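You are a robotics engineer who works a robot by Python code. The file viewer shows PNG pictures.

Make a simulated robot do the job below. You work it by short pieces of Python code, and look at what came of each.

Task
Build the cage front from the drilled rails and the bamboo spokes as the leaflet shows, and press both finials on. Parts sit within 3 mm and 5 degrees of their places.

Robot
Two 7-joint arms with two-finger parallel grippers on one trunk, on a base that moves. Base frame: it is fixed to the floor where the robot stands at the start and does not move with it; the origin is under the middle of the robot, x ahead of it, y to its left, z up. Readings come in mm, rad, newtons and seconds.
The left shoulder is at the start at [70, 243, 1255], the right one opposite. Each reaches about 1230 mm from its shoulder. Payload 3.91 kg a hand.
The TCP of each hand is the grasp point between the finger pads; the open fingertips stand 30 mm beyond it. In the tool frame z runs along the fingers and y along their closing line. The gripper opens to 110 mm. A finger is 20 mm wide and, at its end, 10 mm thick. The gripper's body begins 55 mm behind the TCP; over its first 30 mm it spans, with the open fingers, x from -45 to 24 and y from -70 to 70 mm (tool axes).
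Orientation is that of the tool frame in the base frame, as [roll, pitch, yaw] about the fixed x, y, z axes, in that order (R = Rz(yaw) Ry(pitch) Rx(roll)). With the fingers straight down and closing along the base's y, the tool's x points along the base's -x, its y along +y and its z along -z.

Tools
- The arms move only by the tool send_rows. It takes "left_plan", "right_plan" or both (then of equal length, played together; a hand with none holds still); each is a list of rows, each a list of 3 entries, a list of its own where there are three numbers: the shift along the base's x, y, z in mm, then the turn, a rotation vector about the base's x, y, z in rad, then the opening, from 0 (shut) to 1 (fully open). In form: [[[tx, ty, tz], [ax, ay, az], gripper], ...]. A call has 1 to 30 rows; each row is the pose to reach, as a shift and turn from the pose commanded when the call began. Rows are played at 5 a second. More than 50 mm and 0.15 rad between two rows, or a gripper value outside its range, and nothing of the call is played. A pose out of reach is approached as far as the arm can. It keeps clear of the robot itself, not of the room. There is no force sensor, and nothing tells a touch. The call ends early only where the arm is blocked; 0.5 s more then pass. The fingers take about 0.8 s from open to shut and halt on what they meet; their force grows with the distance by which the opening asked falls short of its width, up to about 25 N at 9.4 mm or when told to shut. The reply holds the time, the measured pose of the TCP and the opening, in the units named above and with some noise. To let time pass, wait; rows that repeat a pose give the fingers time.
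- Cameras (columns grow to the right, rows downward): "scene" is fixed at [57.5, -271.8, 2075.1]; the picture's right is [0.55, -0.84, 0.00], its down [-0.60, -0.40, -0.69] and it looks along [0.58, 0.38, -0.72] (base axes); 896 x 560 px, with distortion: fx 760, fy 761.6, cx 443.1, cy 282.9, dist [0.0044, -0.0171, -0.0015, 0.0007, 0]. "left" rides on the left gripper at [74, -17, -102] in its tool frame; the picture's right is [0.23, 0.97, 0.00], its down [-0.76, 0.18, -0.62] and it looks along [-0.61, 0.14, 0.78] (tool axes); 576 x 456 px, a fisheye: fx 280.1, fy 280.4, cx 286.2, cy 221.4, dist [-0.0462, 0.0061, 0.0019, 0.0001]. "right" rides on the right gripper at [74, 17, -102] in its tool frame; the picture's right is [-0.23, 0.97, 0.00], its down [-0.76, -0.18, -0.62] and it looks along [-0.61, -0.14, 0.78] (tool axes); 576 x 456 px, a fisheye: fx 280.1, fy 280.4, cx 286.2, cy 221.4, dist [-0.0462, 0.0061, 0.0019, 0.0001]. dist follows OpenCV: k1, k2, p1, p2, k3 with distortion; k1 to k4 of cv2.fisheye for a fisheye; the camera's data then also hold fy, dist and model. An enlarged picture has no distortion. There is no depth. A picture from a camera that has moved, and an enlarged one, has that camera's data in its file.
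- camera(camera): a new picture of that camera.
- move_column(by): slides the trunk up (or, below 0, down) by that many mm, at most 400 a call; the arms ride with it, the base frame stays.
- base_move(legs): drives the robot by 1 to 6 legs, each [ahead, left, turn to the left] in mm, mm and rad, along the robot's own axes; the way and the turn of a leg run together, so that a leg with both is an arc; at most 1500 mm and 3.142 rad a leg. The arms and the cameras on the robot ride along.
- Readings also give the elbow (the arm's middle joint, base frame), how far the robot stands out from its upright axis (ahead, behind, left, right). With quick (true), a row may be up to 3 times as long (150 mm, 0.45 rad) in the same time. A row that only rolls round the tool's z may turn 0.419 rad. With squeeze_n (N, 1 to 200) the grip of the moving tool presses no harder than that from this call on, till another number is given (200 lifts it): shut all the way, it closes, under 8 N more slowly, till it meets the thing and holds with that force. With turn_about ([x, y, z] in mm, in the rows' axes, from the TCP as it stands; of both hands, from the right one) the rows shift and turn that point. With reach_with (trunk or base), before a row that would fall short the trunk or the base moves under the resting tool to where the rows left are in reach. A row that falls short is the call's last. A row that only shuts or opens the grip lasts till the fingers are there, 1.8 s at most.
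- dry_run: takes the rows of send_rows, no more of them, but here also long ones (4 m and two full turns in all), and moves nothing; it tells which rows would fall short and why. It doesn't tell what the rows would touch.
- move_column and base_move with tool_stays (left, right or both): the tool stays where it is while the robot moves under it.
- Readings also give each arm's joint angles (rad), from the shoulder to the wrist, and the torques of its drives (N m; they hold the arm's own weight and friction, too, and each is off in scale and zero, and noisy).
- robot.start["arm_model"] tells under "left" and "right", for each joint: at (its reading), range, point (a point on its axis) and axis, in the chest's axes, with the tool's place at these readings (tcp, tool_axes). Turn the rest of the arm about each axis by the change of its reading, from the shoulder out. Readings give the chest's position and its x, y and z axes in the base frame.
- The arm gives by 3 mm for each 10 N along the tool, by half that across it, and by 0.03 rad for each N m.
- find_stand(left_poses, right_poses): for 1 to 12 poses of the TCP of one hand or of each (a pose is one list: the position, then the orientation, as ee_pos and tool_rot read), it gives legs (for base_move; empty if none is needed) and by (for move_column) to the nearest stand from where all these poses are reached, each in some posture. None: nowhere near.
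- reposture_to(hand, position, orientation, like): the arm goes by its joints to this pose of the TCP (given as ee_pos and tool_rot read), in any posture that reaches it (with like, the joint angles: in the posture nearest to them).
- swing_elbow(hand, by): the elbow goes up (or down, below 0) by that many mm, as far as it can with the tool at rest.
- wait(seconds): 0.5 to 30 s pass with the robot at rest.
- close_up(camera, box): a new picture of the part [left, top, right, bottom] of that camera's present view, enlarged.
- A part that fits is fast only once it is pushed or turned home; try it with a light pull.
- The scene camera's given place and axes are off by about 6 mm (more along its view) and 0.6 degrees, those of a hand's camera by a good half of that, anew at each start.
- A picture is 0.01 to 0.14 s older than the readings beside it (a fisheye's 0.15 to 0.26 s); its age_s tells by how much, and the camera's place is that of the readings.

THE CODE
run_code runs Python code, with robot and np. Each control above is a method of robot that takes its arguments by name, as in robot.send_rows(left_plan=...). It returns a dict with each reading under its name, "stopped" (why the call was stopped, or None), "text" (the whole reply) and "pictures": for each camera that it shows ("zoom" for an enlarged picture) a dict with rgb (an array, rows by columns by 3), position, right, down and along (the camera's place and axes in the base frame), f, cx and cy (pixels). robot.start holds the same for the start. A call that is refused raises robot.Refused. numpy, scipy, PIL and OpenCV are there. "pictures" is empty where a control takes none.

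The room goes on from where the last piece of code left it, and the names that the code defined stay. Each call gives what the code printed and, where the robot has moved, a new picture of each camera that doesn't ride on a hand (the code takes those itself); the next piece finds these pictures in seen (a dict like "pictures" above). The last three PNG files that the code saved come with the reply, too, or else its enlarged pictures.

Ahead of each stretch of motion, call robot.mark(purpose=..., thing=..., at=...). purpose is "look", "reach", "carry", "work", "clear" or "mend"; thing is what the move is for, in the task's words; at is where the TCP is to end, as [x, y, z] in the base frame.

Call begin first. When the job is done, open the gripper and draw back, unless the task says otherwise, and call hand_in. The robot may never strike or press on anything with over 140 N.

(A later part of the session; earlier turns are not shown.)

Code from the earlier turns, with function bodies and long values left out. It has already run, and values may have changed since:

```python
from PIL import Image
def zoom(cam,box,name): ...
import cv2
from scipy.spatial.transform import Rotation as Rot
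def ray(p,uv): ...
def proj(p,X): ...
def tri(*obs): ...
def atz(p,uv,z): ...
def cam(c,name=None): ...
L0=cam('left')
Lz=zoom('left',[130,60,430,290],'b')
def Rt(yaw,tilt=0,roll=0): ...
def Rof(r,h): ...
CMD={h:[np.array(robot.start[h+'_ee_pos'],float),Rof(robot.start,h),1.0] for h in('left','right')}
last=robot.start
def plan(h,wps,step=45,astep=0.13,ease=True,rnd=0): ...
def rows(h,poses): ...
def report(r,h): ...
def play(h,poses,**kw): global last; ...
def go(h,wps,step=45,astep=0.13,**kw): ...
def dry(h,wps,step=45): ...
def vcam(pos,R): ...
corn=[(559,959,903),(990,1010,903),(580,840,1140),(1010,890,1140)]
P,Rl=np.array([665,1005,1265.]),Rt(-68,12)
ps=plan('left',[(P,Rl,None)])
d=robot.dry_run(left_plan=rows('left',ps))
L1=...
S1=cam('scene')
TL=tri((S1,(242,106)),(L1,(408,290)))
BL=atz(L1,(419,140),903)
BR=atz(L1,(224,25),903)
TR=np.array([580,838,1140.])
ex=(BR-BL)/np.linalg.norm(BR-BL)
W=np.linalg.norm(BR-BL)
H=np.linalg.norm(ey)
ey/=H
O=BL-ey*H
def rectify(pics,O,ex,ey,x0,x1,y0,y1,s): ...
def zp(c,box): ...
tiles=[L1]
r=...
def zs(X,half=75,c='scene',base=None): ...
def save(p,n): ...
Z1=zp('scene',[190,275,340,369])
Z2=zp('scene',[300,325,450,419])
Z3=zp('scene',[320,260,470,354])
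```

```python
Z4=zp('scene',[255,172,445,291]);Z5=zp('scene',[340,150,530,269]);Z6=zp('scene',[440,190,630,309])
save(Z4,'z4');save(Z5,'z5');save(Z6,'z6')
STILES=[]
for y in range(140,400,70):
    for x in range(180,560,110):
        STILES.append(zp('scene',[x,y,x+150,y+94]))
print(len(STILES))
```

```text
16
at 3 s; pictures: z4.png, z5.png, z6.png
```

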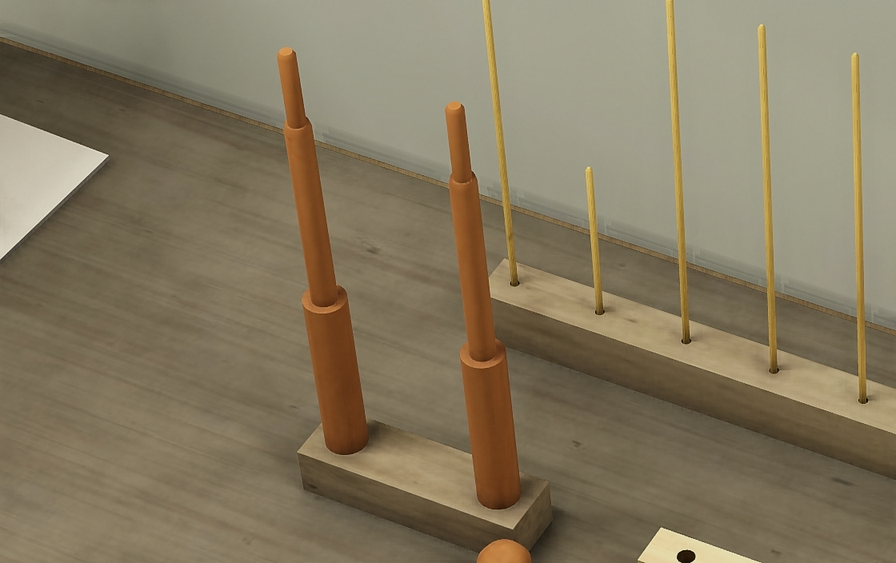

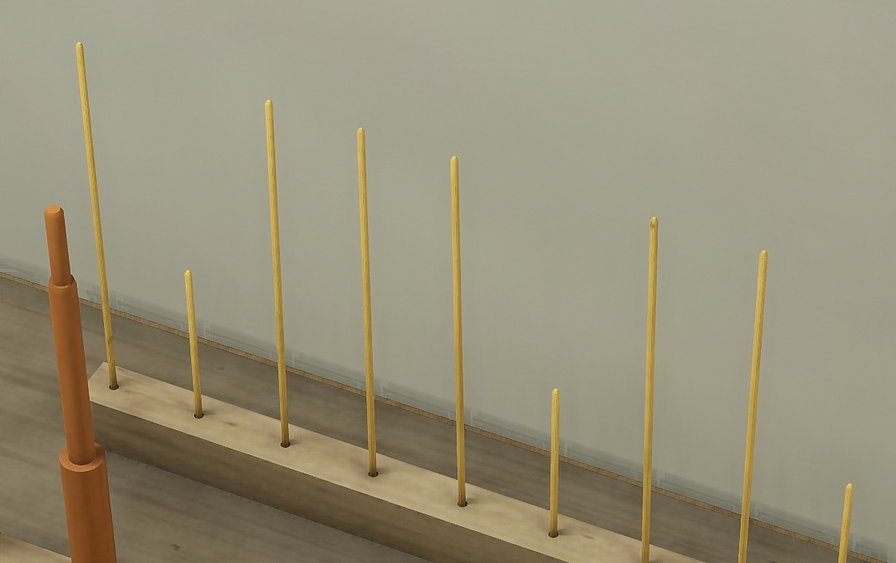

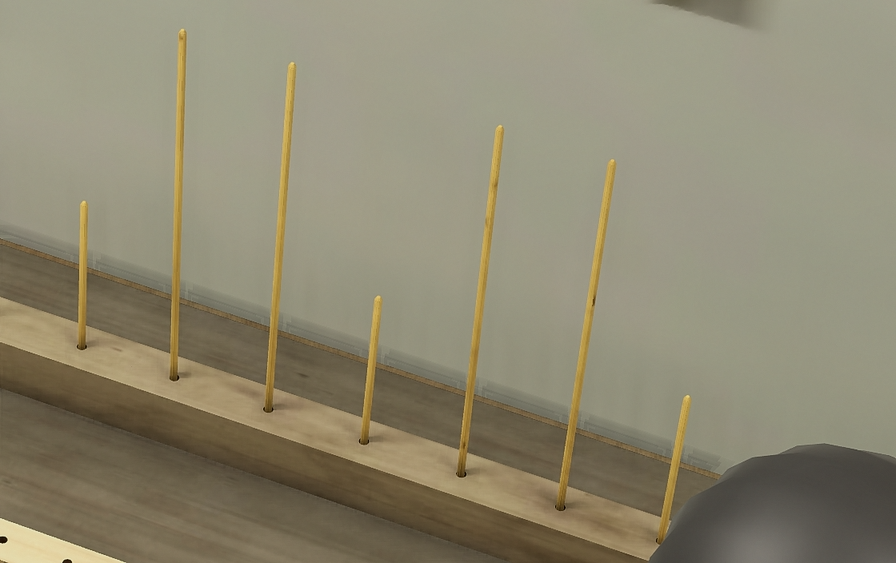

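```python
r1=last
F1=zp('scene',[0,55,150,149]);save(F1,'f1')
F2=zp('left',[130,130,226,206]);F3=zp('left',[345,175,441,251])
save(np.hstack([F2['rgb'],F3['rgb']]),'f2');print(F2['rgb'].shape,F2['f'],F3['f'])
def blobs(p,amin=15,amax=4000,thr=0.45):
    g=p['rgb'].astype(np.float32)[...,0]*0.6+p['rgb'].astype(np.float32)[...,1]*0.4
    k=int(max(15,np.sqrt(amax)*1.3))|1
    bg=cv2.morphologyEx(g,cv2.MORPH_CLOSE,cv2.getStructuringElement(cv2.MORPH_ELLIPSE,(k,k)))
    m=((g<bg*0.62)&(bg>100)).astype(np.uint8)
    cs,_=cv2.findContours(m,cv2.RETR_EXTERNAL,cv2.CHAIN_APPROX_NONE);out=[]
    for c in cs:
        a=cv2.contourArea(c)
        if a<amin or a>amax or len(c)<6: continue
        (x,y),(d1,d2),an=cv2.fitEllipse(c)
        if abs(a/(np.pi*d1*d2/4)-1)>0.12 or min(d1,d2)/max(d1,d2)<0.4: continue
        mm=np.zeros_like(m);cv2.drawContours(mm,[c],-1,1,-1);mm=cv2.dilate(mm,np.ones((3,3),np.uint8))
        w=np.clip((0.85-g/np.maximum(bg,1))/0.4,0,1)*mm
        ys,xs=np.nonzero(w);ww=w[ys,xs]
        out.append((float((xs*ww).sum()/ww.sum()),float((ys*ww).sum()/ww.sum()),max(d1,d2)+0.7))
    return sorted(out)
for Z,z in((Z1,929),(Z2,927),(Z3,922)):
    for b in blobs(Z):
        X=atz(Z,b[:2],z);print(np.round(b,1),X,'dia %.1f'%(b[2]/Z['f']*((X-Z['position'])@Z['along'])))
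    print()
def vert(p,uv,XY):
    o,d=ray(p,uv);t=((np.array(XY[:2])-o[:2])@d[:2])/(d[:2]@d[:2]);return (o+t*d).round(1)
for base,pts in [((346,438),[(324,299),(298,124),(287,51)]),((498,492),[(482,353),(463,177),(455,106)])]:
    B=atz(Z4,base,925);print('post',B,[vert(Z4,q,B) for q in pts])
for Z,prs in ((Z5,[((114,386),(79,42)),((199,415),(188,270)),((285,444),(268,100)),((373,473),(361,128)),((462,503),(454,156)),((553,534),(555,388))]),(Z6,[((174,377),(182,29)),((268,408),(292,62)),((364,440),(378,296)),((461,473),(500,125)),((560,507),(612,159)),((661,541),(687,395))])):
    for b,t in prs:
        B=atz(Z,b,928);print('spoke',B,vert(Z,t,B))
print('wall',atz(Z5,(0,272),903),atz(Z5,(880,560),903),atz(Z6,(715,475),903))
```

```text
(576, 576, 3) 1283.7 1366.1
[175.3 270.7  11.9] [641.6 646.5 929. ] dia 4.0
[190.  196.6  31.6] [668.4 666.2 929. ] dia 10.7
[259.2 177.3  11.7] [687.7 652.8 929. ] dia 4.0
[264.3 225.9  13.4] [672.5 635.7 929. ] dia 4.5
[339.3 255.6  13.3] [676.6 605.3 929. ] dia 4.4
[415.6 285.6  13.2] [680.8 574.9 929. ] dia 4.4
[492.5 316.3  13.7] [684.9 544.4 929. ] dia 4.5
[891.  474.2  11.7] [705.4 392.6 929. ] dia 3.7

[235.1 176.9  13.3] [706.6 393.4 927. ] dia 4.3
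[318.2 209.8  13.5] [710.7 362.9 927. ] dia 4.3
[402.3 243.   13.7] [714.9 332.5 927. ] dia 4.3
[487.3 276.7  13.9] [719. 302. 927.] dia 4.4
[514.7 373.9  12.5] [693.5 272.6 927. ] dia 3.9
[573.6 310.9  32.5] [723.1 271.5 927. ] dia 10.2
[585.2 265.   12.3] [739.7 278.9 927. ] dia 3.9
[647.7 358.   12.6] [721.1 241.7 927. ] dia 3.9

[356.9 353.6  25.7] [824.6 385.1 922. ] dia 8.6
[432.2 249.   35.5] [877.  391.9 922. ] dia 12.2
[480.3 180.3  24.1] [912.4 396.9 922. ] dia 8.4
[511.9 277.8  12.2] [881.1 361.4 922. ] dia 4.2
[559.1 208.4  12.5] [916.5 366.4 922. ] dia 4.3
[592.5 307.1  12.5] [885.3 330.8 922. ] dia 4.2
[638.9 236.9  12.7] [920.7 335.8 922. ] dia 4.4
[674.1 336.8  12.8] [889.4 300.2 922. ] dia 4.3
[719.6 265.6  12.2] [924.8 305.2 922. ] dia 4.2
[756.8 366.7  12.5] [893.6 269.6 922. ] dia 4.2
[801.4 294.7  12.2] [929.  274.6 922. ] dia 4.2
[840.4 397.2  12.6] [897.7 239.  922. ] dia 4.2
[884.1 324.2  12.9] [933.1 244.  922. ] dia 4.4

post [885.5 567.1 925. ] [array([ 885.3,  567.3, 1010.8]), array([ 885.6,  567. , 1109.8]), array([ 885.7,  566.9, 1148.5])]
post [896.2 488.4 925. ] [array([ 896.1,  488.5, 1010.9]), array([ 896.3,  488.3, 1110.4]), array([ 896.3,  488.3, 1147.9])]
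spoke [1008.2  564.5  928. ] [1008.2  564.5 1129.2]
spoke [1014.1  518.9  928. ] [1014.3  518.7 1017.2]
spoke [1020.2  473.6  928. ] [1020.7  472.9 1128.8]
spoke [1026.7  428.4  928. ] [1026.4  428.8 1129.2]
spoke [1032.8  383.1  928. ] [1031.5  385.1 1130.2]
spoke [1038.7  337.4  928. ] [1038.5  337.7 1017.7]
spoke [1045.1  292.   928. ] [1043.5  294.8 1130.2]
spoke [1051.5  246.8  928. ] [1051.2  247.3 1129.2]
spoke [1057.8  201.3  928. ] [1057.7  201.5 1016.5]
spoke [1063.8  155.9  928. ] [1062.7  158.4 1129.8]
spoke [1069.5  110.3  928. ] [1068.9  111.9 1130. ]
spoke [1075.7   64.8  928. ] [1075.4   65.7 1017.6]
wall [1064.7  681.6  903. ] [1128.6  215.7  903. ] [1147.1   69.6  903. ]
at 3 s; pictures: f1.png, f2.png
```

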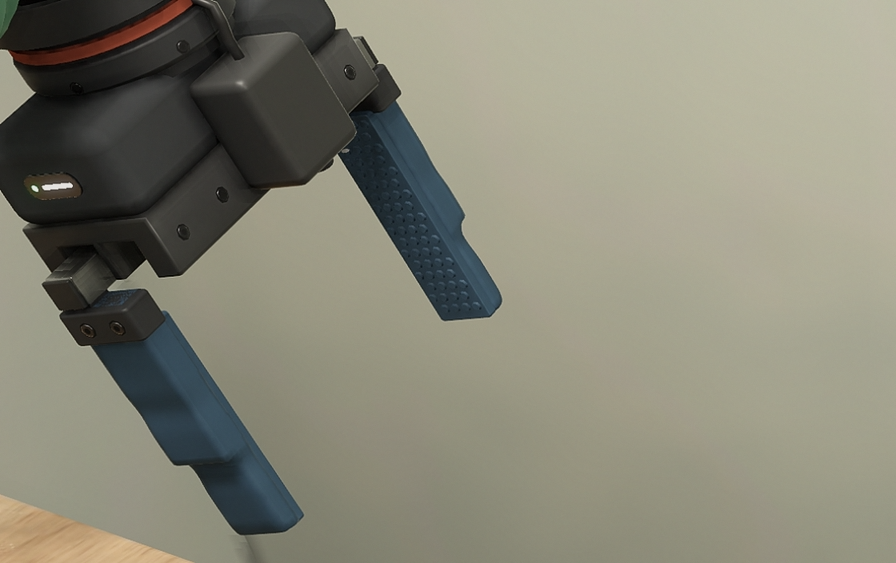

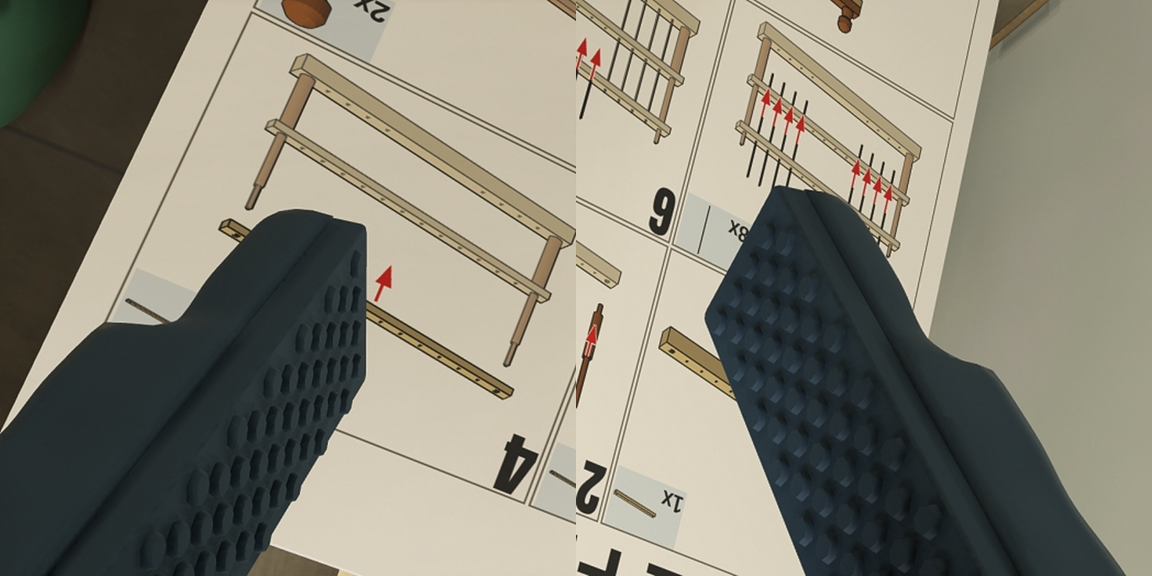

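```python
YAW=7.75
VIEWS={}
def snap(name,boxes=None,pts=None,half=48):
    """pictures of the left camera at the present pose"""
    L=cam('left');T=[]
    for b in (boxes or []): T.append(zp('left',b))
    for X in (pts if pts is not None else []): T.append(zs(X,half,'left',L))
    VIEWS[name]=dict(L=L,T=T,pos=np.array(last['left_ee_pos']),R=Rof(last,'left'),cmd=[np.copy(c) for c in CMD['left']],w=last['left_width'])
    return VIEWS[name]
VIEWS['leaf']=dict(L=L1,T=tiles[1:]+[F2,F3],pos=np.array(r1['left_ee_pos']),R=Rof(r1,'left'),w=110.1,S=[F1])
VIEWS['start']=dict(L=L0,T=[Lz],pos=np.array(robot.start['left_ee_pos']),R=Rof(robot.start,'left'),w=110.1)
robot.mark(purpose='reach',thing='first post',at=[885,567,1112])
go('left',[((735,600,1235),Rt(YAW),0.4)])
v=snap('a',pts=[(672,640,929),(715,330,927),(885,380,922),(890,530,1000),(880,520,1130),(900,250,922)])
save(v['L'],'l');save(np.vstack([np.hstack([cv2.resize(t['rgb'],(576,576)) for t in v['T'][i:i+3]]) for i in (0,3)]),'t')
```

```text
left t 6.2 pos [735.3, 599.3, 1235.4] err [ 0.3 -0.7  0.4] rot err mrad [ 1. -3. -3.] w 44.1 stopped None
at 6 s; pictures: scene, l.png, t.png
```

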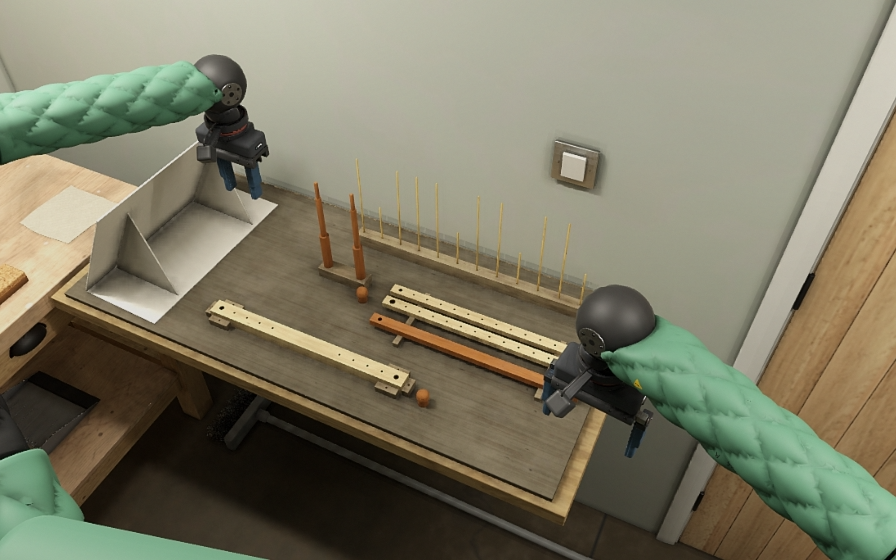

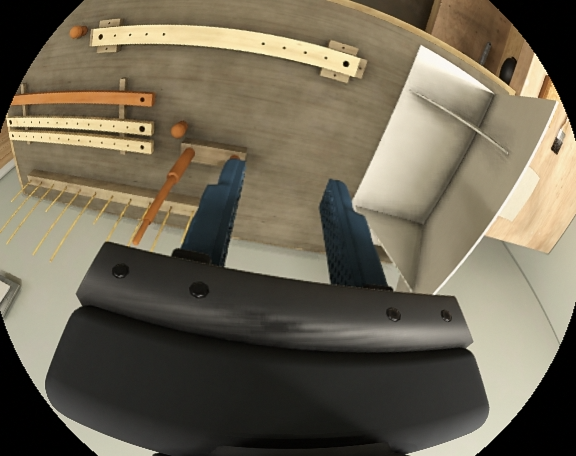

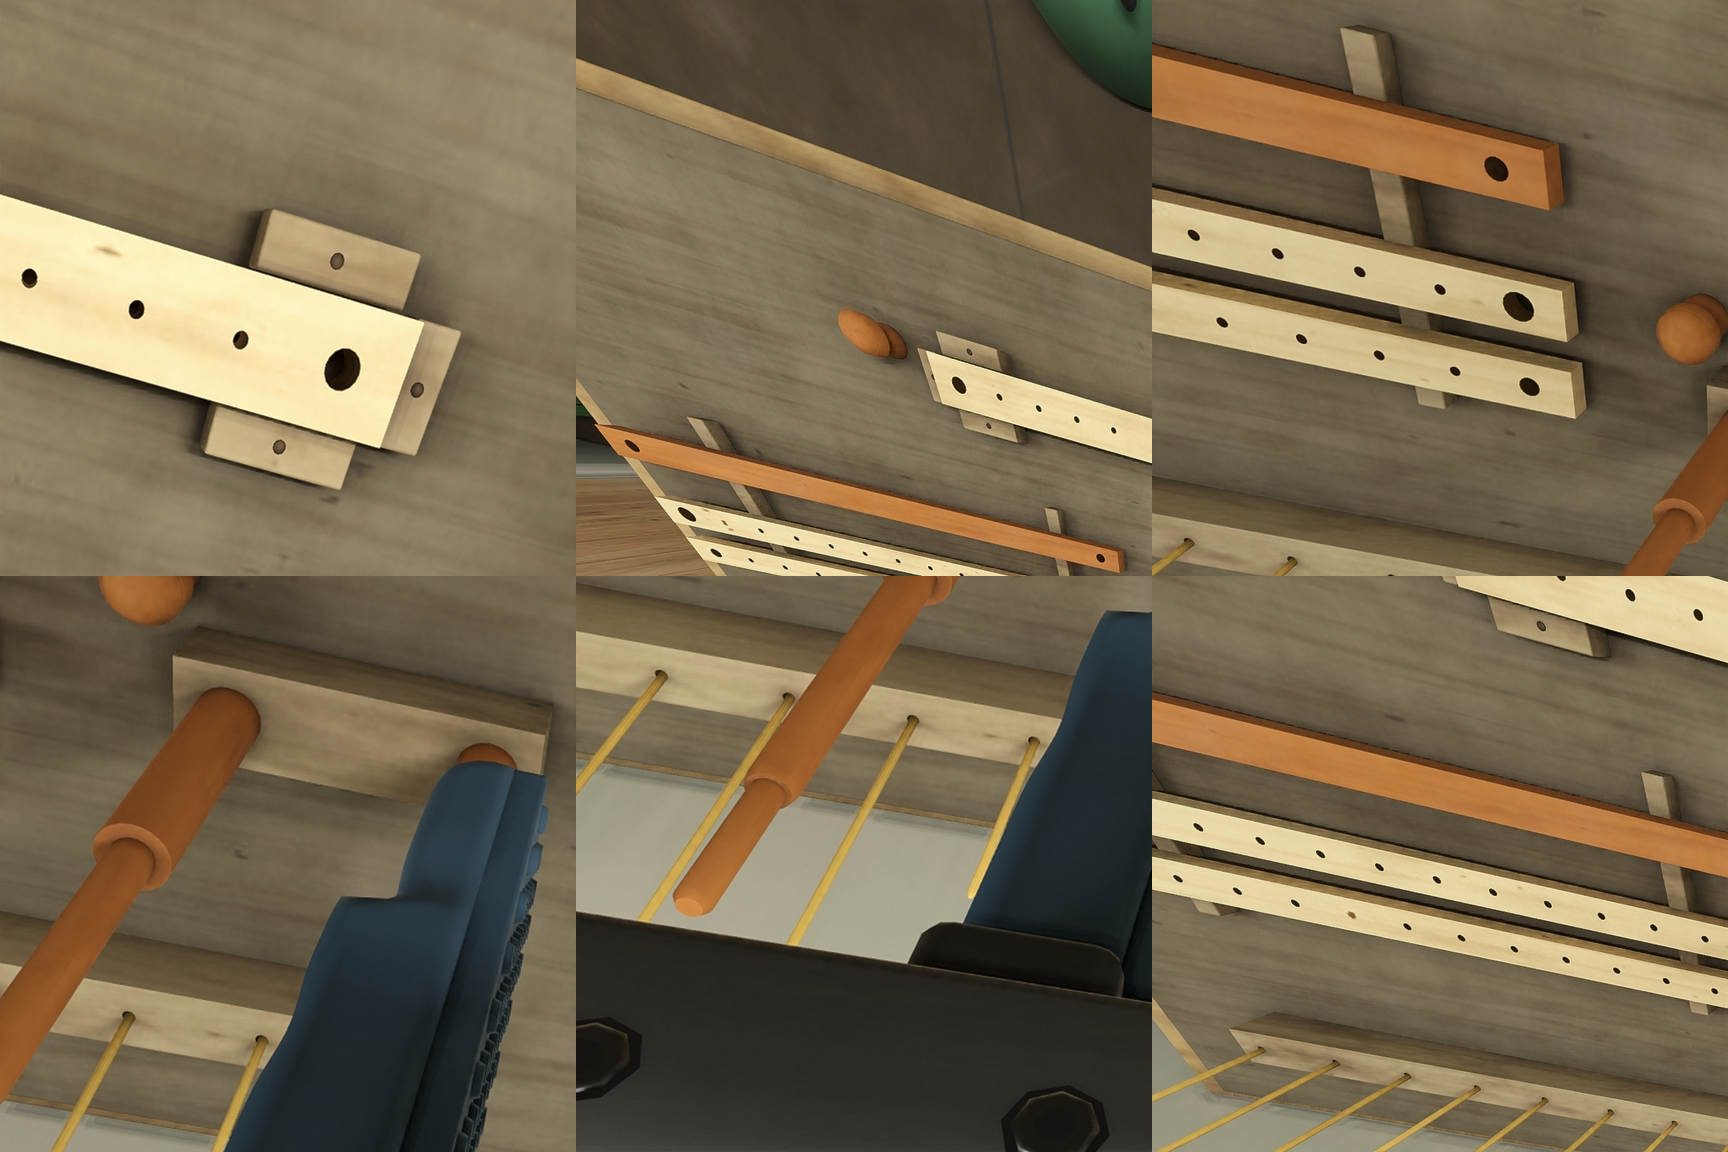

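```python
Z7=zp('scene',[440,295,590,389]);save(Z7,'z7')
t=VIEWS['a']['T'][5];X=atz(t,(1351-1152,915-576),922);print(X)
q=zs(X,20,'left',VIEWS['a']['L']);print(q['f']);save(q,'q')
q2=zs(X,25);save(q2,'q2');print(q2['f'])
```

```text
[940.9 149.4 922. ]
1211.9
11902.9
at 6 s; pictures: z7.png, q.png, q2.png
```

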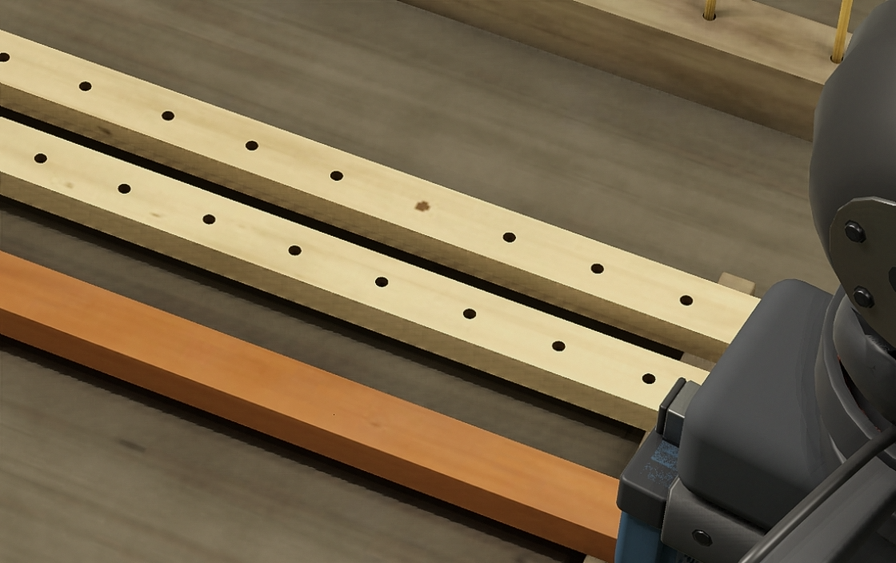

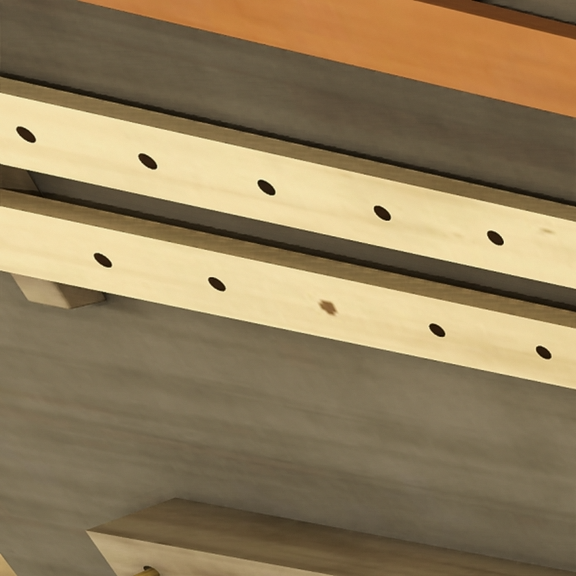

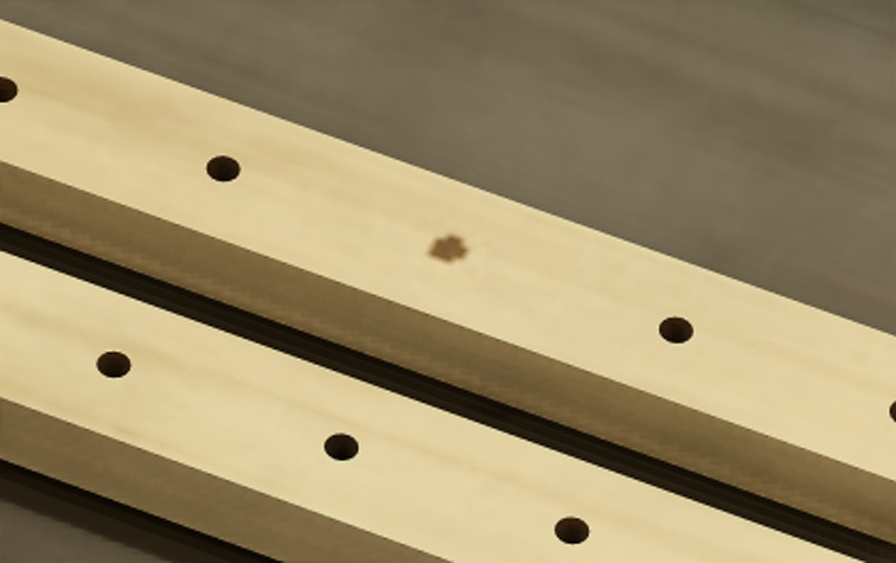

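```python
from scipy.optimize import least_squares
v=VIEWS['a']
v['T']+= [zs(X,30,'left',v['L']) for X in [(680,575,929),(708,380,927),(722,285,927),(930,30,922),(870,0,922),(905,200,922),(915,110,922)]]
Sa=zs((735,600,1280),75);v['S']=[Sa];save(Sa,'sa')
# landmarks
LM={}
for i in (0,1,2,3,4,9,10,11,12,13): LM['b%d'%i]=np.array([668.4,666.2,929])+(np.array([723.1,271.5,927])-[668.4,666.2,929])*i/13
for i in range(14):
    LM['m%d'%i]=np.array([877,391.9,922])+np.array([4.14,-30.58,0])*i
    if i!=8: LM['u%d'%i]=np.array([912.4,396.9,922])+np.array([4.14,-30.58,0])*i
for i in (0,13): LM['c%d'%i]=np.array([824.6,385.1,922])+np.array([4.14,-30.58,0])*i
CAL={'scene':np.zeros(6),'left':np.zeros(6)}
def fix(p,c,extra=None):
    x=CAL[c] if isinstance(c,str) else c
    M=np.stack([p['right'],p['down'],p['along']],1);U,_,Vt=np.linalg.svd(M);M=U@Vt
    q=dict(p);pos=p['position']+M@x[:3];M=M@Rot.from_rotvec(x[3:]/1000).as_matrix()
    if extra is not None:
        c0,e=extra;Q=Rot.from_rotvec(e[3:]/1000).as_matrix();pos=c0+Q@(pos-c0)+e[:3];M=Q@M
    q['position']=pos;q['right'],q['down'],q['along']=M.T;return q
def assoc(p,c,names,tol=9):
    q=fix(p,c);B=blobs(p,amin=8);out=[]
    h,w=p['rgb'].shape[:2]
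    for b in B:
        if min(b[0],b[1],w-b[0],h-b[1])<b[2]/2+4: continue
        o,d=ray(q,b[:2]);ds={n:np.linalg.norm(np.cross(LM[n]-o,d)) for n in names};n=min(ds,key=ds.get)
        if ds[n]<tol: out.append((n,np.array(b[:2])))
    return out
OBS=[]
for p in STILES+[Z1,Z2,Z3,Z7]:
    OBS+=[('scene',None,p,n,uv) for n,uv in assoc(p,'scene',LM,4)]
for k in('start','a'):
    for p in VIEWS[k]['T']: OBS+=[('left',k,p,n,uv) for n,uv in assoc(p,'left',LM,10)]
from collections import Counter
print(Counter((o[0],o[1]) for o in OBS))
for k in('start','a'): print(k,sorted(set(o[3] for o in OBS if o[1]==k)))
```

```text
Traceback (most recent call last):
  File "code13", line 31, in <module>
    OBS+=[('scene',None,p,n,uv) for n,uv in assoc(p,'scene',LM,4)]
                                            ~~~~~^^^^^^^^^^^^^^^^
  File "code13", line 22, in assoc
    q=fix(p,c);B=blobs(p,amin=8);out=[]
                 ~~~~~^^^^^^^^^^
  File "code10", line 16, in blobs
    if abs(a/(np.pi*d1*d2/4)-1)>0.12 or min(d1,d2)/max(d1,d2)<0.4: continue
           ~^^~~~~~~~~~~~~~~
ZeroDivisionError: float division by zero
at 6 s; pictures: sa.png
```

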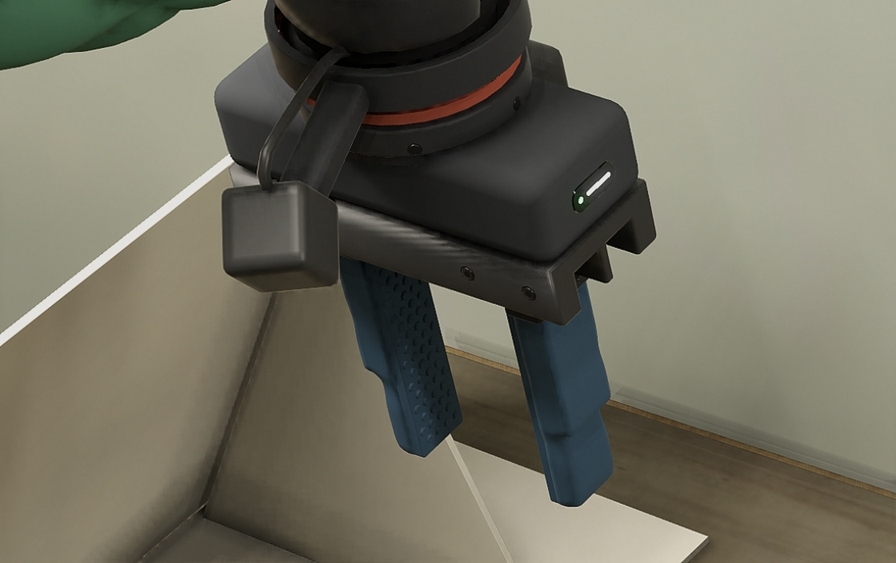

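```python
def blobs(p,amin=15,amax=4000):
    g=p['rgb'].astype(np.float32)[...,0]*0.6+p['rgb'].astype(np.float32)[...,1]*0.4
    k=int(max(15,np.sqrt(amax)*1.3))|1
    bg=cv2.morphologyEx(g,cv2.MORPH_CLOSE,cv2.getStructuringElement(cv2.MORPH_RECT,(k,k)))
    m=((g<bg*0.55)&(bg>100)).astype(np.uint8)
    cs,hi=cv2.findContours(m,cv2.RETR_CCOMP,cv2.CHAIN_APPROX_NONE);out=[]
    for c,hh in zip(cs,hi[0] if hi is not None else []):
        if hh[3]>=0: continue
        c2=cv2.convexHull(c);a=cv2.contourArea(c2)
        if a<amin or a>amax or len(c)<8: continue
        (x,y),(d1,d2),an=cv2.fitEllipse(c)
        if min(d1,d2)<2 or abs(a/(np.pi*d1*d2/4)-1)>0.12 or cv2.contourArea(c)/a<0.85 or min(d1,d2)/max(d1,d2)<0.35: continue
        mm=np.zeros_like(m);cv2.drawContours(mm,[c2],-1,1,-1);core=cv2.erode(mm,np.ones((3,3),np.uint8));m2=cv2.dilate(mm,np.ones((3,3),np.uint8))
        ring=cv2.dilate(mm,np.ones((7,7),np.uint8))-cv2.dilate(mm,np.ones((5,5),np.uint8));b=np.median(g[ring>0])
        if b<90: continue
        w=np.maximum(np.clip((0.85-g/b)/0.45,0,1)*m2,core)
        ys,xs=np.nonzero(w);ww=w[ys,xs]
        out.append((float((xs*ww).sum()/ww.sum()),float((ys*ww).sum()/ww.sum()),max(d1,d2)+0.7))
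    return sorted(out)
OBS=[]
for p in STILES+[Z1,Z2,Z3,Z7]:
    OBS+=[('scene',None,p,n,uv) for n,uv in assoc(p,'scene',LM,3)]
for k in('start','a'):
    for p in VIEWS[k]['T']: OBS+=[('left',k,p,n,uv) for n,uv in assoc(p,'left',LM,10)]
from collections import Counter
print(Counter((o[0],o[1]) for o in OBS))
for k in(None,'start','a'): print(k,sorted(set(o[3] for o in OBS if o[1]==k)))
# tool points: (cam, view, pic, name, uv); finger corners named f,sx,sy
TOBS=[('left','leaf',F2,('f',1,-1),(365,226)),('left','leaf',F2,('f',-1,-1),(366,372)),('left','leaf',F3,('f',1,1),(201,186)),('left','leaf',F3,('f',-1,1),(129,317)),
('scene','a',Sa,('f',1,1),(424,457)),('scene','a',Sa,('f',-1,1),(462,420)),('scene','leaf',F1,('f',1,1),(444,320)),
('scene','a',Sa,'led',(580.5,200.5)),('scene','leaf',F1,'led',(35,188.5))]
for c,k,p,n,uv in TOBS:
    if n!='led':
        V=VIEWS[k];print(c,k,n,uv,proj(p,V['pos']+V['R']@[10*n[1],n[2]*V['w']/2,30]).round(1))
V=VIEWS['leaf'];print(proj(F1,V['pos']+V['R']@[-10,55,30]))
```

```text
Counter({('scene', None): 93, ('left', 'a'): 84, ('left', 'start'): 9})
None ['b0', 'b1', 'b10', 'b11', 'b12', 'b13', 'b2', 'b3', 'b4', 'b9', 'c0', 'm0', 'm1', 'm10', 'm11', 'm2', 'm3', 'm4', 'm5', 'm6', 'm7', 'm8', 'm9', 'u0', 'u1', 'u10', 'u11', 'u2', 'u3', 'u4', 'u5', 'u6', 'u7', 'u9']
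start ['b0', 'b10', 'b11', 'b12', 'b13', 'b3', 'c0', 'm0', 'u0']
a ['b0', 'b1', 'b10', 'b11', 'b12', 'b13', 'b2', 'b3', 'b4', 'b9', 'c0', 'm0', 'm1', 'm10', 'm2', 'm3', 'm4', 'm5', 'm6', 'm7', 'm8', 'm9', 'u0', 'u1', 'u10', 'u11', 'u13', 'u2', 'u3', 'u4', 'u5', 'u6', 'u7', 'u9']
left leaf ('f', 1, -1) (365, 226) [381.9 201.4]
left leaf ('f', -1, -1) (366, 372) [381.3 363.6]
left leaf ('f', 1, 1) (201, 186) [219.7 156.5]
left leaf ('f', -1, 1) (129, 317) [143.7 296.4]
scene a ('f', 1, 1) (424, 457) [419.5 482.1]
scene a ('f', -1, 1) (462, 420) [460.  443.4]
scene leaf ('f', 1, 1) (444, 320) [434.3 337.5]
[484.188 333.473]
at 6 s; pictures: none, as the robot has not moved
```

```python
TP={'fa':np.array([10.,0,30]),'led':np.array([0,-68,-105.])}
VN={}
def solve(sp=0.4,sr=1.5,verbose=True):
    names=sorted(set(o[3] for o in OBS));views=sorted(set(o[1] for o in OBS+TOBS if o[1]))
    tn=sorted(TP)
    x0=np.concatenate([CAL['scene'],CAL['left']]+[VN.get(k,np.zeros(6)) for k in views]+[TP[n] for n in tn]+[LM[n] for n in names])
    iv={k:12+6*i for i,k in enumerate(views)};it={n:12+6*len(views)+3*i for i,n in enumerate(tn)};il={n:12+6*len(views)+3*len(tn)+3*i for i,n in enumerate(names)}
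    cnt=Counter((o[0],o[1],o[3]) for o in OBS)
    ALL=OBS+TOBS
    def camray(p,uv):
        M=np.stack([p['right'],p['down'],p['along']],1);o,d=ray(p,uv);d=np.linalg.solve(M,d);U,_,Vt=np.linalg.svd(M);return U@Vt,d/np.linalg.norm(d)
    pre=[camray(o[2],o[4]) for o in ALL]
    Ms=np.array([a for a,b in pre]);ds=np.array([b for a,b in pre]);ps=np.array([o[2]['position'] for o in ALL]);isl=np.array([o[0]=='left' for o in ALL])
    vi=np.array([views.index(o[1]) if o[1] else 0 for o in ALL]);c0=np.array([VIEWS[views[i]]['pos'] for i in vi]);R0_=np.array([VIEWS[views[i]]['R'] for i in vi])
    n0=len(OBS);li=np.array([il[o[3]] for o in OBS])
    sig=np.array([0.12*np.sqrt(cnt[(o[0],o[1],o[3])])*(2 if o[2]['f']<700 else 1) for o in OBS]+[0.5 if o[0]=='scene' else 0.3 for o in TOBS])
    def res(x,raw=False):
        cs=np.where(isl[:,None],x[6:12],x[0:6]);E=x[12:12+6*len(views)].reshape(-1,6)[vi]
        Q=Rot.from_rotvec(E[:,3:]/1000).as_matrix()
        pos=ps+np.einsum('nij,nj->ni',Ms,cs[:,:3]);d=np.einsum('nij,nj->ni',Ms,Rot.from_rotvec(cs[:,3:]/1000).apply(ds))
        pos=np.where(isl[:,None],c0+np.einsum('nij,nj->ni',Q,pos-c0)+E[:,:3],pos);d=np.where(isl[:,None],np.einsum('nij,nj->ni',Q,d),d)
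        X=np.zeros((len(ALL),3));X[:n0]=x[li[:,None]+np.arange(3)]
        for j in range(n0,len(ALL)):
            n=ALL[j][3]
            if isinstance(n,tuple):
                a=x[it['fa']:it['fa']+3];t=np.array([a[0]*n[1],n[2]*(VIEWS[ALL[j][1]]['w']/2+a[1]),a[2]])
            else: t=x[it[n]:it[n]+3]
            X[j]=c0[j]+E[j,:3]+Q[j]@R0_[j]@t
        r=np.cross(X-pos,d)
        if raw: return np.linalg.norm(r,axis=1)
        pr=[x[:3]/6,x[3:6]/10,x[6:9]/3,x[9:12]/6,(x[12:12+6*len(views)].reshape(-1,6)/([sp]*3+[sr]*3)).ravel(),(x[it['fa']:it['fa']+3]-[10,0,30])/[1,.7,.7]]
        # rails are level; weak prior for singly seen points
        for f in 'bmuc':
            zz=np.array([x[il[n]+2] for n in names if n[0]==f and n[1:].isdigit()])
            if len(zz): pr.append((zz-zz.mean())/0.15)
        pr.append((x[min(il.values()):]-x0[min(il.values()):])/50)
        return np.concatenate([(r/sig[:,None]).ravel()]+pr)
    s=least_squares(res,x0,loss='soft_l1',f_scale=2);x=s.x
    CAL['scene'],CAL['left']=x[:6],x[6:12]
    for k in views: VN[k]=x[iv[k]:iv[k]+6]
    for n in tn: TP[n]=x[it[n]:it[n]+3]
    for n in names: LM[n]=x[il[n]:il[n]+3]
    rr=res(x,True)
    if verbose:
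        sd=np.sqrt(np.diag(np.linalg.pinv(s.jac.T@s.jac)))
        print('CAL',CAL,'\nsd',sd[:12]);print({k:VN[k].round(1).tolist() for k in views});print(TP)
        print('rms',np.sqrt((rr[:n0]**2).mean()),'max',rr[:n0].max(),'tool',rr[n0:].round(1))
        for n in('b0','b13','m0','u0','c0','u13'):
            if n in il: print(n,LM[n],sd[il[n]:il[n]+3])
    return rr
rr=solve()
```

```text
CAL {'scene': array([-0.45 ,  6.063, -6.323, -1.186,  0.37 ,  0.439]), 'left': array([ 0.873, -1.912,  0.137,  2.474,  5.869, -4.184])} 
sd [2.305 4.021 3.886 3.121 1.698 1.559 0.326 0.694 1.117 3.322 1.719 1.649]
{'a': [0.1, 0.2, 0.1, 1.4, 1.3, -1.8], 'leaf': [-0.1, -0.1, -0.3, -0.1, -0.1, -0.0], 'start': [0.0, -0.1, 0.2, -1.0, -1.0, 1.0]}
{'fa': array([ 9.334,  0.061, 29.905]), 'led': array([  6.881, -57.709, -87.953])}
rms 0.07465398967968467 max 0.2565373548887965 tool [0.1 0.5 0.1 0.4 0.4 0.4 0.3 0.2 0.2]
b0 [666.357 670.245 916.389] [1.193 0.677 1.99 ]
b13 [720.544 270.705 916.31 ] [1.533 0.924 1.991]
m0 [873.174 390.044 914.716] [1.735 0.724 2.071]
u0 [908.715 394.997 914.802] [1.825 0.745 2.106]
c0 [819.326 382.257 916.46 ] [1.616 0.702 2.032]
u13 [962.779  -4.905 914.838] [2.346 1.946 2.103]
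at 6 s; pictures: none, as the robot has not moved
```

```python
def S(p): return fix(p,'scene')
def Lf(p,k=None): return fix(p,'left',(VIEWS[k]['pos'],VN[k]) if k in VN else None)
T=VIEWS['a']['T']
top2=tri((S(Z4),(455,106)),(Lf(T[4],'a'),(116,331)));print('top2',top2)
print('sh2',tri((S(Z4),(463,177)),(Lf(T[4],'a'),(192,214))))
print('sh1',tri((S(Z4),(482,353)),(Lf(T[3],'a'),(131,279))))
P2=top2[0];print('base',vert(S(Z4),(498,492),P2))
P1=atz(S(Z4),(287,51),P2[2]);print(P1,atz(S(Z4),(346,438),vert(S(Z4),(498,492),P2)[2]))
d=LM['b0']-LM['b13'];YAW=np.degrees(np.arctan2(-d[0],d[1]));print(YAW,np.linalg.norm(d))
U=np.array([d[0],d[1],0])/np.linalg.norm(d[:2]);N=np.array([U[1],-U[0],0]);Zv=np.array([0,0,1.])
print('table',vert(S(Z2),(573,443),atz(S(Z2),(570,417),LM['b13'][2]-8)), vert(S(Z2),(604,410),atz(S(Z2),(603,369),LM['b13'][2])))
```

```text
top2 (array([ 893.5,  487.6, 1141. ]), [0.1, 0.1])
sh2 (array([ 893. ,  487.2, 1103.5]), [0.3, 0.3])
sh1 (array([ 892.5,  487.2, 1003.9]), [0.1, 0.1])
base [893.4 487.7 916.6]
[ 883.5  567.4 1141. ] [882.6 566.8 916.6]
7.723422806572797 403.19749494834593
table [691.5 251.3 894.3] [707.  250.3 894.5]
at 6 s; pictures: none, as the robot has not moved
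```

```python
R0t=Rt(YAW)
robot.mark(purpose='reach',thing='first post',at=[883.3,567.3,1095])
go('left',[((868,570,1195),R0t,0.35),((883.3,567.3,1165),None,0.3,35),((883.3,567.3,1095),None,0.3,30)])
v=snap('g1',pts=[(883,567,1095),(883,567,1000),(877,390,915),(910,340,915)])
v['S']=[zs((883,567,1100))]
def sheet(ps,name,cols=3,size=576):
    ims=[p['rgb'] if isinstance(p,dict) else p for p in ps]
    h=max(i.shape[0] for i in ims);ims=[np.pad(i,((0,h-i.shape[0]),(0,0),(0,0))) for i in ims]
    rws=[np.hstack(ims[i:i+cols]) for i in range(0,len(ims),cols)];w=max(r.shape[1] for r in rws)
    save(np.vstack([np.pad(r,((0,0),(0,w-r.shape[1]),(0,0))) for r in rws]),name)
def draw(p,pts,col=(0,255,0),im=None):
    im=(p['rgb'] if im is None else im).copy()
    for X in pts:
        u,w=proj(p,X);cv2.drawMarker(im,(int(round(u)),int(round(w))),col,cv2.MARKER_CROSS,9,1)
    return im
def toolpts(V):
    return [V['pos']+V['R']@[sx*TP['fa'][0],sy*V['w']/2,30] for sx in(1,-1) for sy in(1,-1)]+[V['pos']+V['R']@[0,0,z] for z in(0,-8,30,91)]
sheet([v['L'],draw(Lf(v['T'][0]),toolpts(v)),draw(Lf(v['T'][1]),toolpts(v))],'t');save(draw(S(v['S'][0]),toolpts(v)),'s')
```

```text
left t 9.0 pos [883.9, 566.2, 1097.5] err [ 0.6 -1.1  2.5] rot err mrad [ 2.  2. -0.] w 33.5 stopped None
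at 9 s; pictures: scene, t.png, s.png
```

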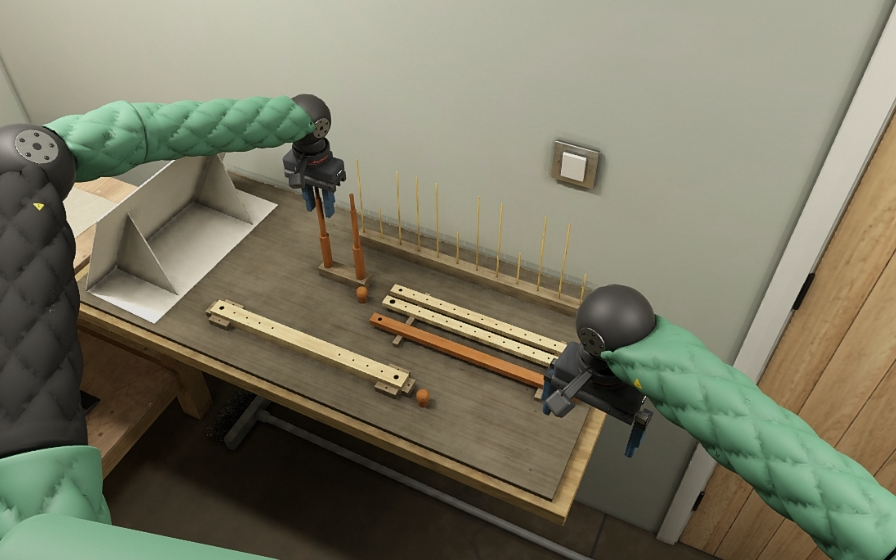

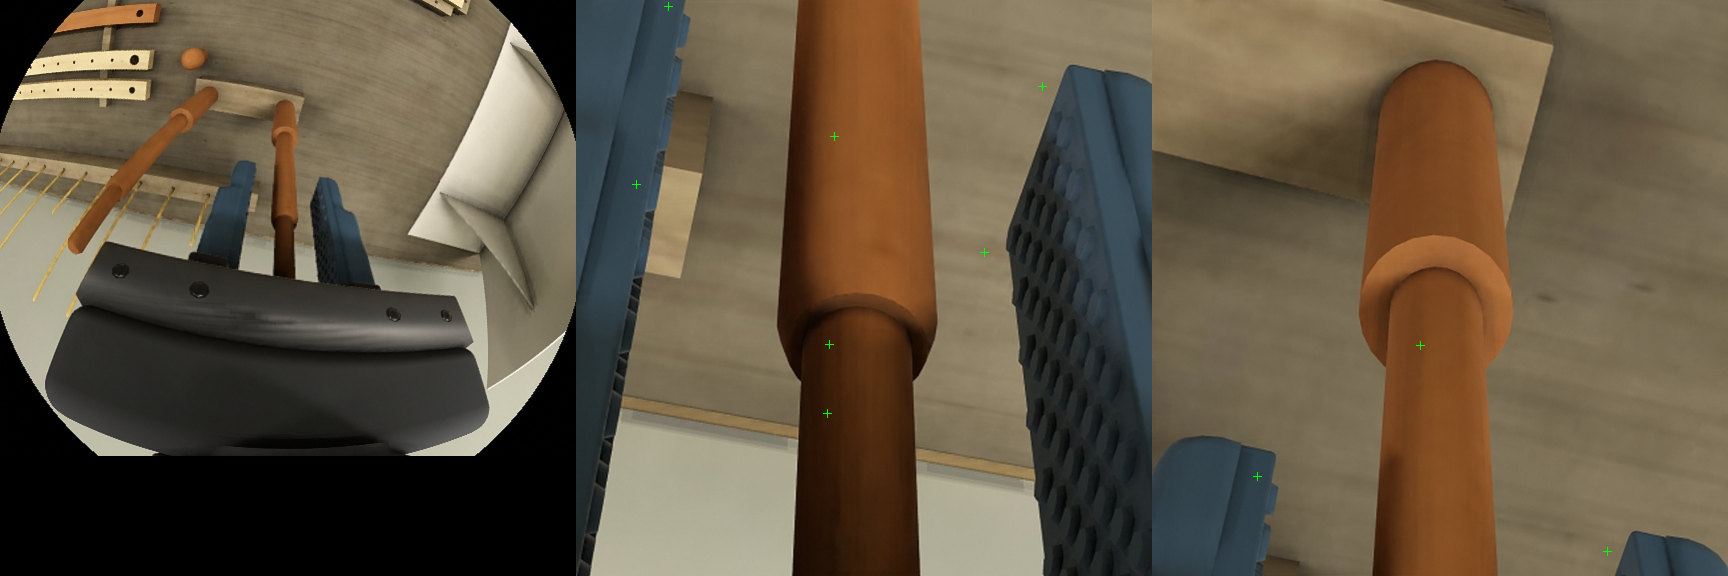

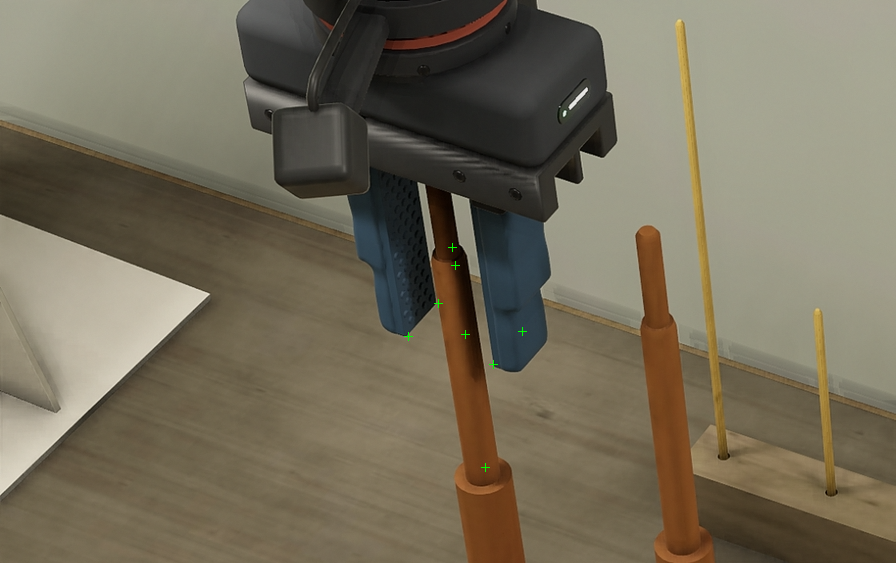

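```python
for k,V in VIEWS.items():
    L=V['L'];M=np.stack([L['right'],L['down'],L['along']])
    print(k,'cam in tool',V['R'].T@(L['position']-V['pos']),(M@V['R']).round(4).tolist())
    if 'cmd' in V: print('   vs cmd',V['cmd'][1].T@(L['position']-V['cmd'][0]),(M@V['cmd'][1]).round(4).tolist())
print([ (t['position']-v['L']['position']).tolist() for t in v['T']])
print(cam('left')['position'],v['L']['position'])
print(last['text'])
```

```text
leaf cam in tool [  74.164  -18.437 -101.008] [[0.2284, 0.9736, -0.0003], [-0.7604, 0.1783, -0.6244], [-0.6079, 0.1429, 0.7811]]
start cam in tool [  73.908  -17.919 -102.446] [[0.2275, 0.9737, -0.0001], [-0.7626, 0.1782, -0.6218], [-0.6055, 0.1416, 0.7832]]
a cam in tool [  75.207  -17.713 -101.837] [[0.2278, 0.9738, -0.0007], [-0.7609, 0.1775, -0.6242], [-0.6077, 0.1426, 0.7813]]
   vs cmd [  75.357  -18.305 -102.   ] [[0.2252, 0.9744, -0.0006], [-0.7594, 0.1751, -0.6266], [-0.6105, 0.1415, 0.7794]]
g1 cam in tool [ 75.896 -16.235 -99.091] [[0.2263, 0.9741, 0.0009], [-0.7608, 0.1774, -0.6242], [-0.6082, 0.1407, 0.7813]]
   vs cmd [  75.254  -17.647 -101.7  ] [[0.2261, 0.9741, -0.0021], [-0.7621, 0.1757, -0.6231], [-0.6067, 0.1426, 0.7821]]
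[[0.0, 0.0, 0.0], [0.0, 0.0, 0.0], [0.0, 0.0, 0.0], [0.0, 0.0, 0.0]]
[ 811.1  539.7 1196.7] [ 811.1  539.7 1196.7]
time_s: 9.0
left_ee_pos: [883.9, 566.2, 1097.5]
left_tool_rot: [3.139, -0.002, -3.007]
left_width: 33.5
left_joint angles: [-0.93, 2.34, 0.522, 1.332, 2.157, -1.185, 0.316]
left_joint torques: [45.99, 15.96, 10.88, -11.8, 0.58, 0.58, 0.12]
left_elbow: [401.2, 615.0, 1460.8]
right_ee_pos: [627.7, -129.9, 1227.7]
right_tool_rot: [-3.14, -0.001, -3.141]
right_width: 110.0
right_joint angles: [1.81, 0.796, -1.497, 2.105, -1.309, 1.693, -1.812]
right_joint torques: [40.87, -1.2, 15.79, -3.66, 0.07, -0.21, 0.19]
right_elbow: [463.6, -602.7, 1354.2]
left joints allow a turn about the tool's z of: [3.316, -2.793]
trunk travel left (down, up): [-700.0, 240.0]
robot x, y, heading: [1.4, -0.6, -0.001]
stands out: [940.0, 270.0, 715.0, 682.0]
chest position: [11.7, 1.9, 1254.2]
chest axes: [[1.0, 0.0, -0.0098], [0.0, 1.0, -0.0015], [0.0098, 0.0015, 1.0]]
at 9 s; pictures: none, as the robot has not moved
```

```python
MO=np.array([74.3,-17.3,-102.]);MM=np.array([[0.2275,0.9738,0],[-0.7612,0.1778,-0.6237],[-0.6073,0.1419,0.7817]]);u_,_,v_=np.linalg.svd(MM);MM=u_@v_
def toolpose(L):
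    M=np.stack([L['right'],L['down'],L['along']]);u_,_,v_=np.linalg.svd(M);M=u_@v_
    R=M.T@MM;return L['position']-R@MO,R
for k,V in VIEWS.items(): V['pos'],V['R']=toolpose(V['L'])
def snap(name,boxes=None,pts=None,half=48):
    L=cam('left');T=[]
    for b in (boxes or []): T.append(zp('left',b))
    for X in (pts if pts is not None else []): T.append(zs(X,half,'left',fix(L,'left')))
    pos,R=toolpose(L)
    VIEWS[name]=dict(L=L,T=T,pos=pos,R=R,cmd=[np.copy(c) for c in CMD['left']],w=last['left_width'])
    print(name,'tcp',pos.round(1),'vs cmd',(pos-CMD['left'][0]).round(1),'mrad',(Rot.from_matrix(R@CMD['left'][1].T).as_rotvec()*1000).round(1))
    return VIEWS[name]
v=VIEWS['g1'];v['w']=33.0;VIEWS['a']['w']=44.0
for p in v['T'][2:]: OBS+=[('left','g1',p,n,uv) for n,uv in assoc(p,'left',LM,5)]
TOBS+=[('scene','g1',v['S'][0],'led',(564.5,113)),('scene','g1',v['S'][0],('f',1,1),(406,337)),('left','g1',v['T'][0],('f',1,1),(1071-576,66)),('left','g1',v['T'][0],('f',-1,1),(1007-576,247))]
rr=solve(0.1,0.3)
print(v['pos'],v['pos']-CMD['left'][0])
T=v['T'];print('sh2',tri((S(v['S'][0]),(449,254)),(Lf(T[0],'g1'),(857-576,342))),'sh1',tri((S(v['S'][0]),(483,476)),(Lf(T[1],'g1'),(1436-1152,308))))
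```

```text
CAL {'scene': array([  1.463,  -4.227,  -8.105, -10.484,  -1.697,   3.954]), 'left': array([-0.129, -0.832, -1.422, 13.183,  6.652, -2.918])} 
sd [1.651 2.293 1.544 1.542 1.067 0.817 0.202 0.498 0.843 1.267 0.832 1.097]
{'a': [-0.2, 0.2, -0.3, 3.8, 1.6, -1.5], 'g1': [0.0, -0.2, 0.1, -0.7, -0.1, 0.3], 'leaf': [-0.0, 0.0, -0.0, -0.0, 0.0, 0.0], 'start': [0.1, -0.0, 0.1, -0.2, -0.6, 0.3]}
{'fa': array([ 9.676,  0.955, 30.09 ]), 'led': array([  6.284, -57.207, -88.931])}
rms 0.10556630433340093 max 0.4236876510068047 tool [0.  1.  0.2 0.  0.4 0.1 0.7 0.2 0.3 0.4 0.5 0.2 1.1]
b0 [661.876 669.001 917.401] [0.434 0.33  0.981]
b13 [715.757 269.557 917.323] [0.665 0.382 0.98 ]
m0 [868.533 388.721 913.852] [0.594 0.325 1.013]
u0 [904.087 393.642 913.558] [0.603 0.337 1.03 ]
c0 [814.753 381.038 916.075] [0.591 0.316 0.997]
u13 [957.769  -5.692 913.549] [1.007 0.854 1.035]
[ 882.298  566.905 1094.649] [-1.002 -0.395 -0.351]
sh2 (array([ 880. ,  565.9, 1101.7]), [0.0, 0.0]) sh1 (array([ 878.8,  565.7, 1001.8]), [0.0, 0.0])
at 9 s; pictures: none, as the robot has not moved
```

```python
rr=solve(0.4,1.2,False);print(LM['b0'],LM['b13'])
def grip(g,**kw):
    p,R,_=CMD['left'];return play('left',[(p,R,g)],**kw)
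p=CMD['left'][0].copy()
grip(0.0)
robot.mark(purpose='carry',thing='first post',at=[LM['b0'][0]+2,LM['b0'][1]+1,1095])
tgt=np.array([LM['b0'][0]+2.5,LM['b0'][1]+1,1095+32])
go('left',[(p+[0,0,38],None,None,20),(p+[-25,12,55],None,None,35),(tgt+[25,-12,20],None,None),(tgt,None,None,25)])
v=snap('i1',pts=[LM['b0']+[0,0,15],LM['b2']],half=30);v['T'].append(zs(v['pos'],48,'left',v['L']))
v['S']=[zs(LM['b0']+[0,0,25],40),zs(v['pos'])]
sheet(v['T'],'t');sheet(v['S'],'s')
```

```text
[662.868 668.603 917.924] [716.788 269.684 917.872]
left t 9.5 pos [883.8, 566.1, 1097.1] err [ 0.5 -1.2  2.1] rot err mrad [ 2.  4. -1.] w 11.2 stopped None
left t 12.1 pos [664.7, 667.1, 1129.4] err [-0.668 -2.503  2.4  ] rot err mrad [ 2.  4. -1.] w 11.1 stopped None
i1 tcp [ 664.7  667.4 1129.7] vs cmd [-0.7 -2.2  2.7] mrad [ 0.9  3.9 -2.7]
at 12 s; pictures: scene, t.png, s.png
```

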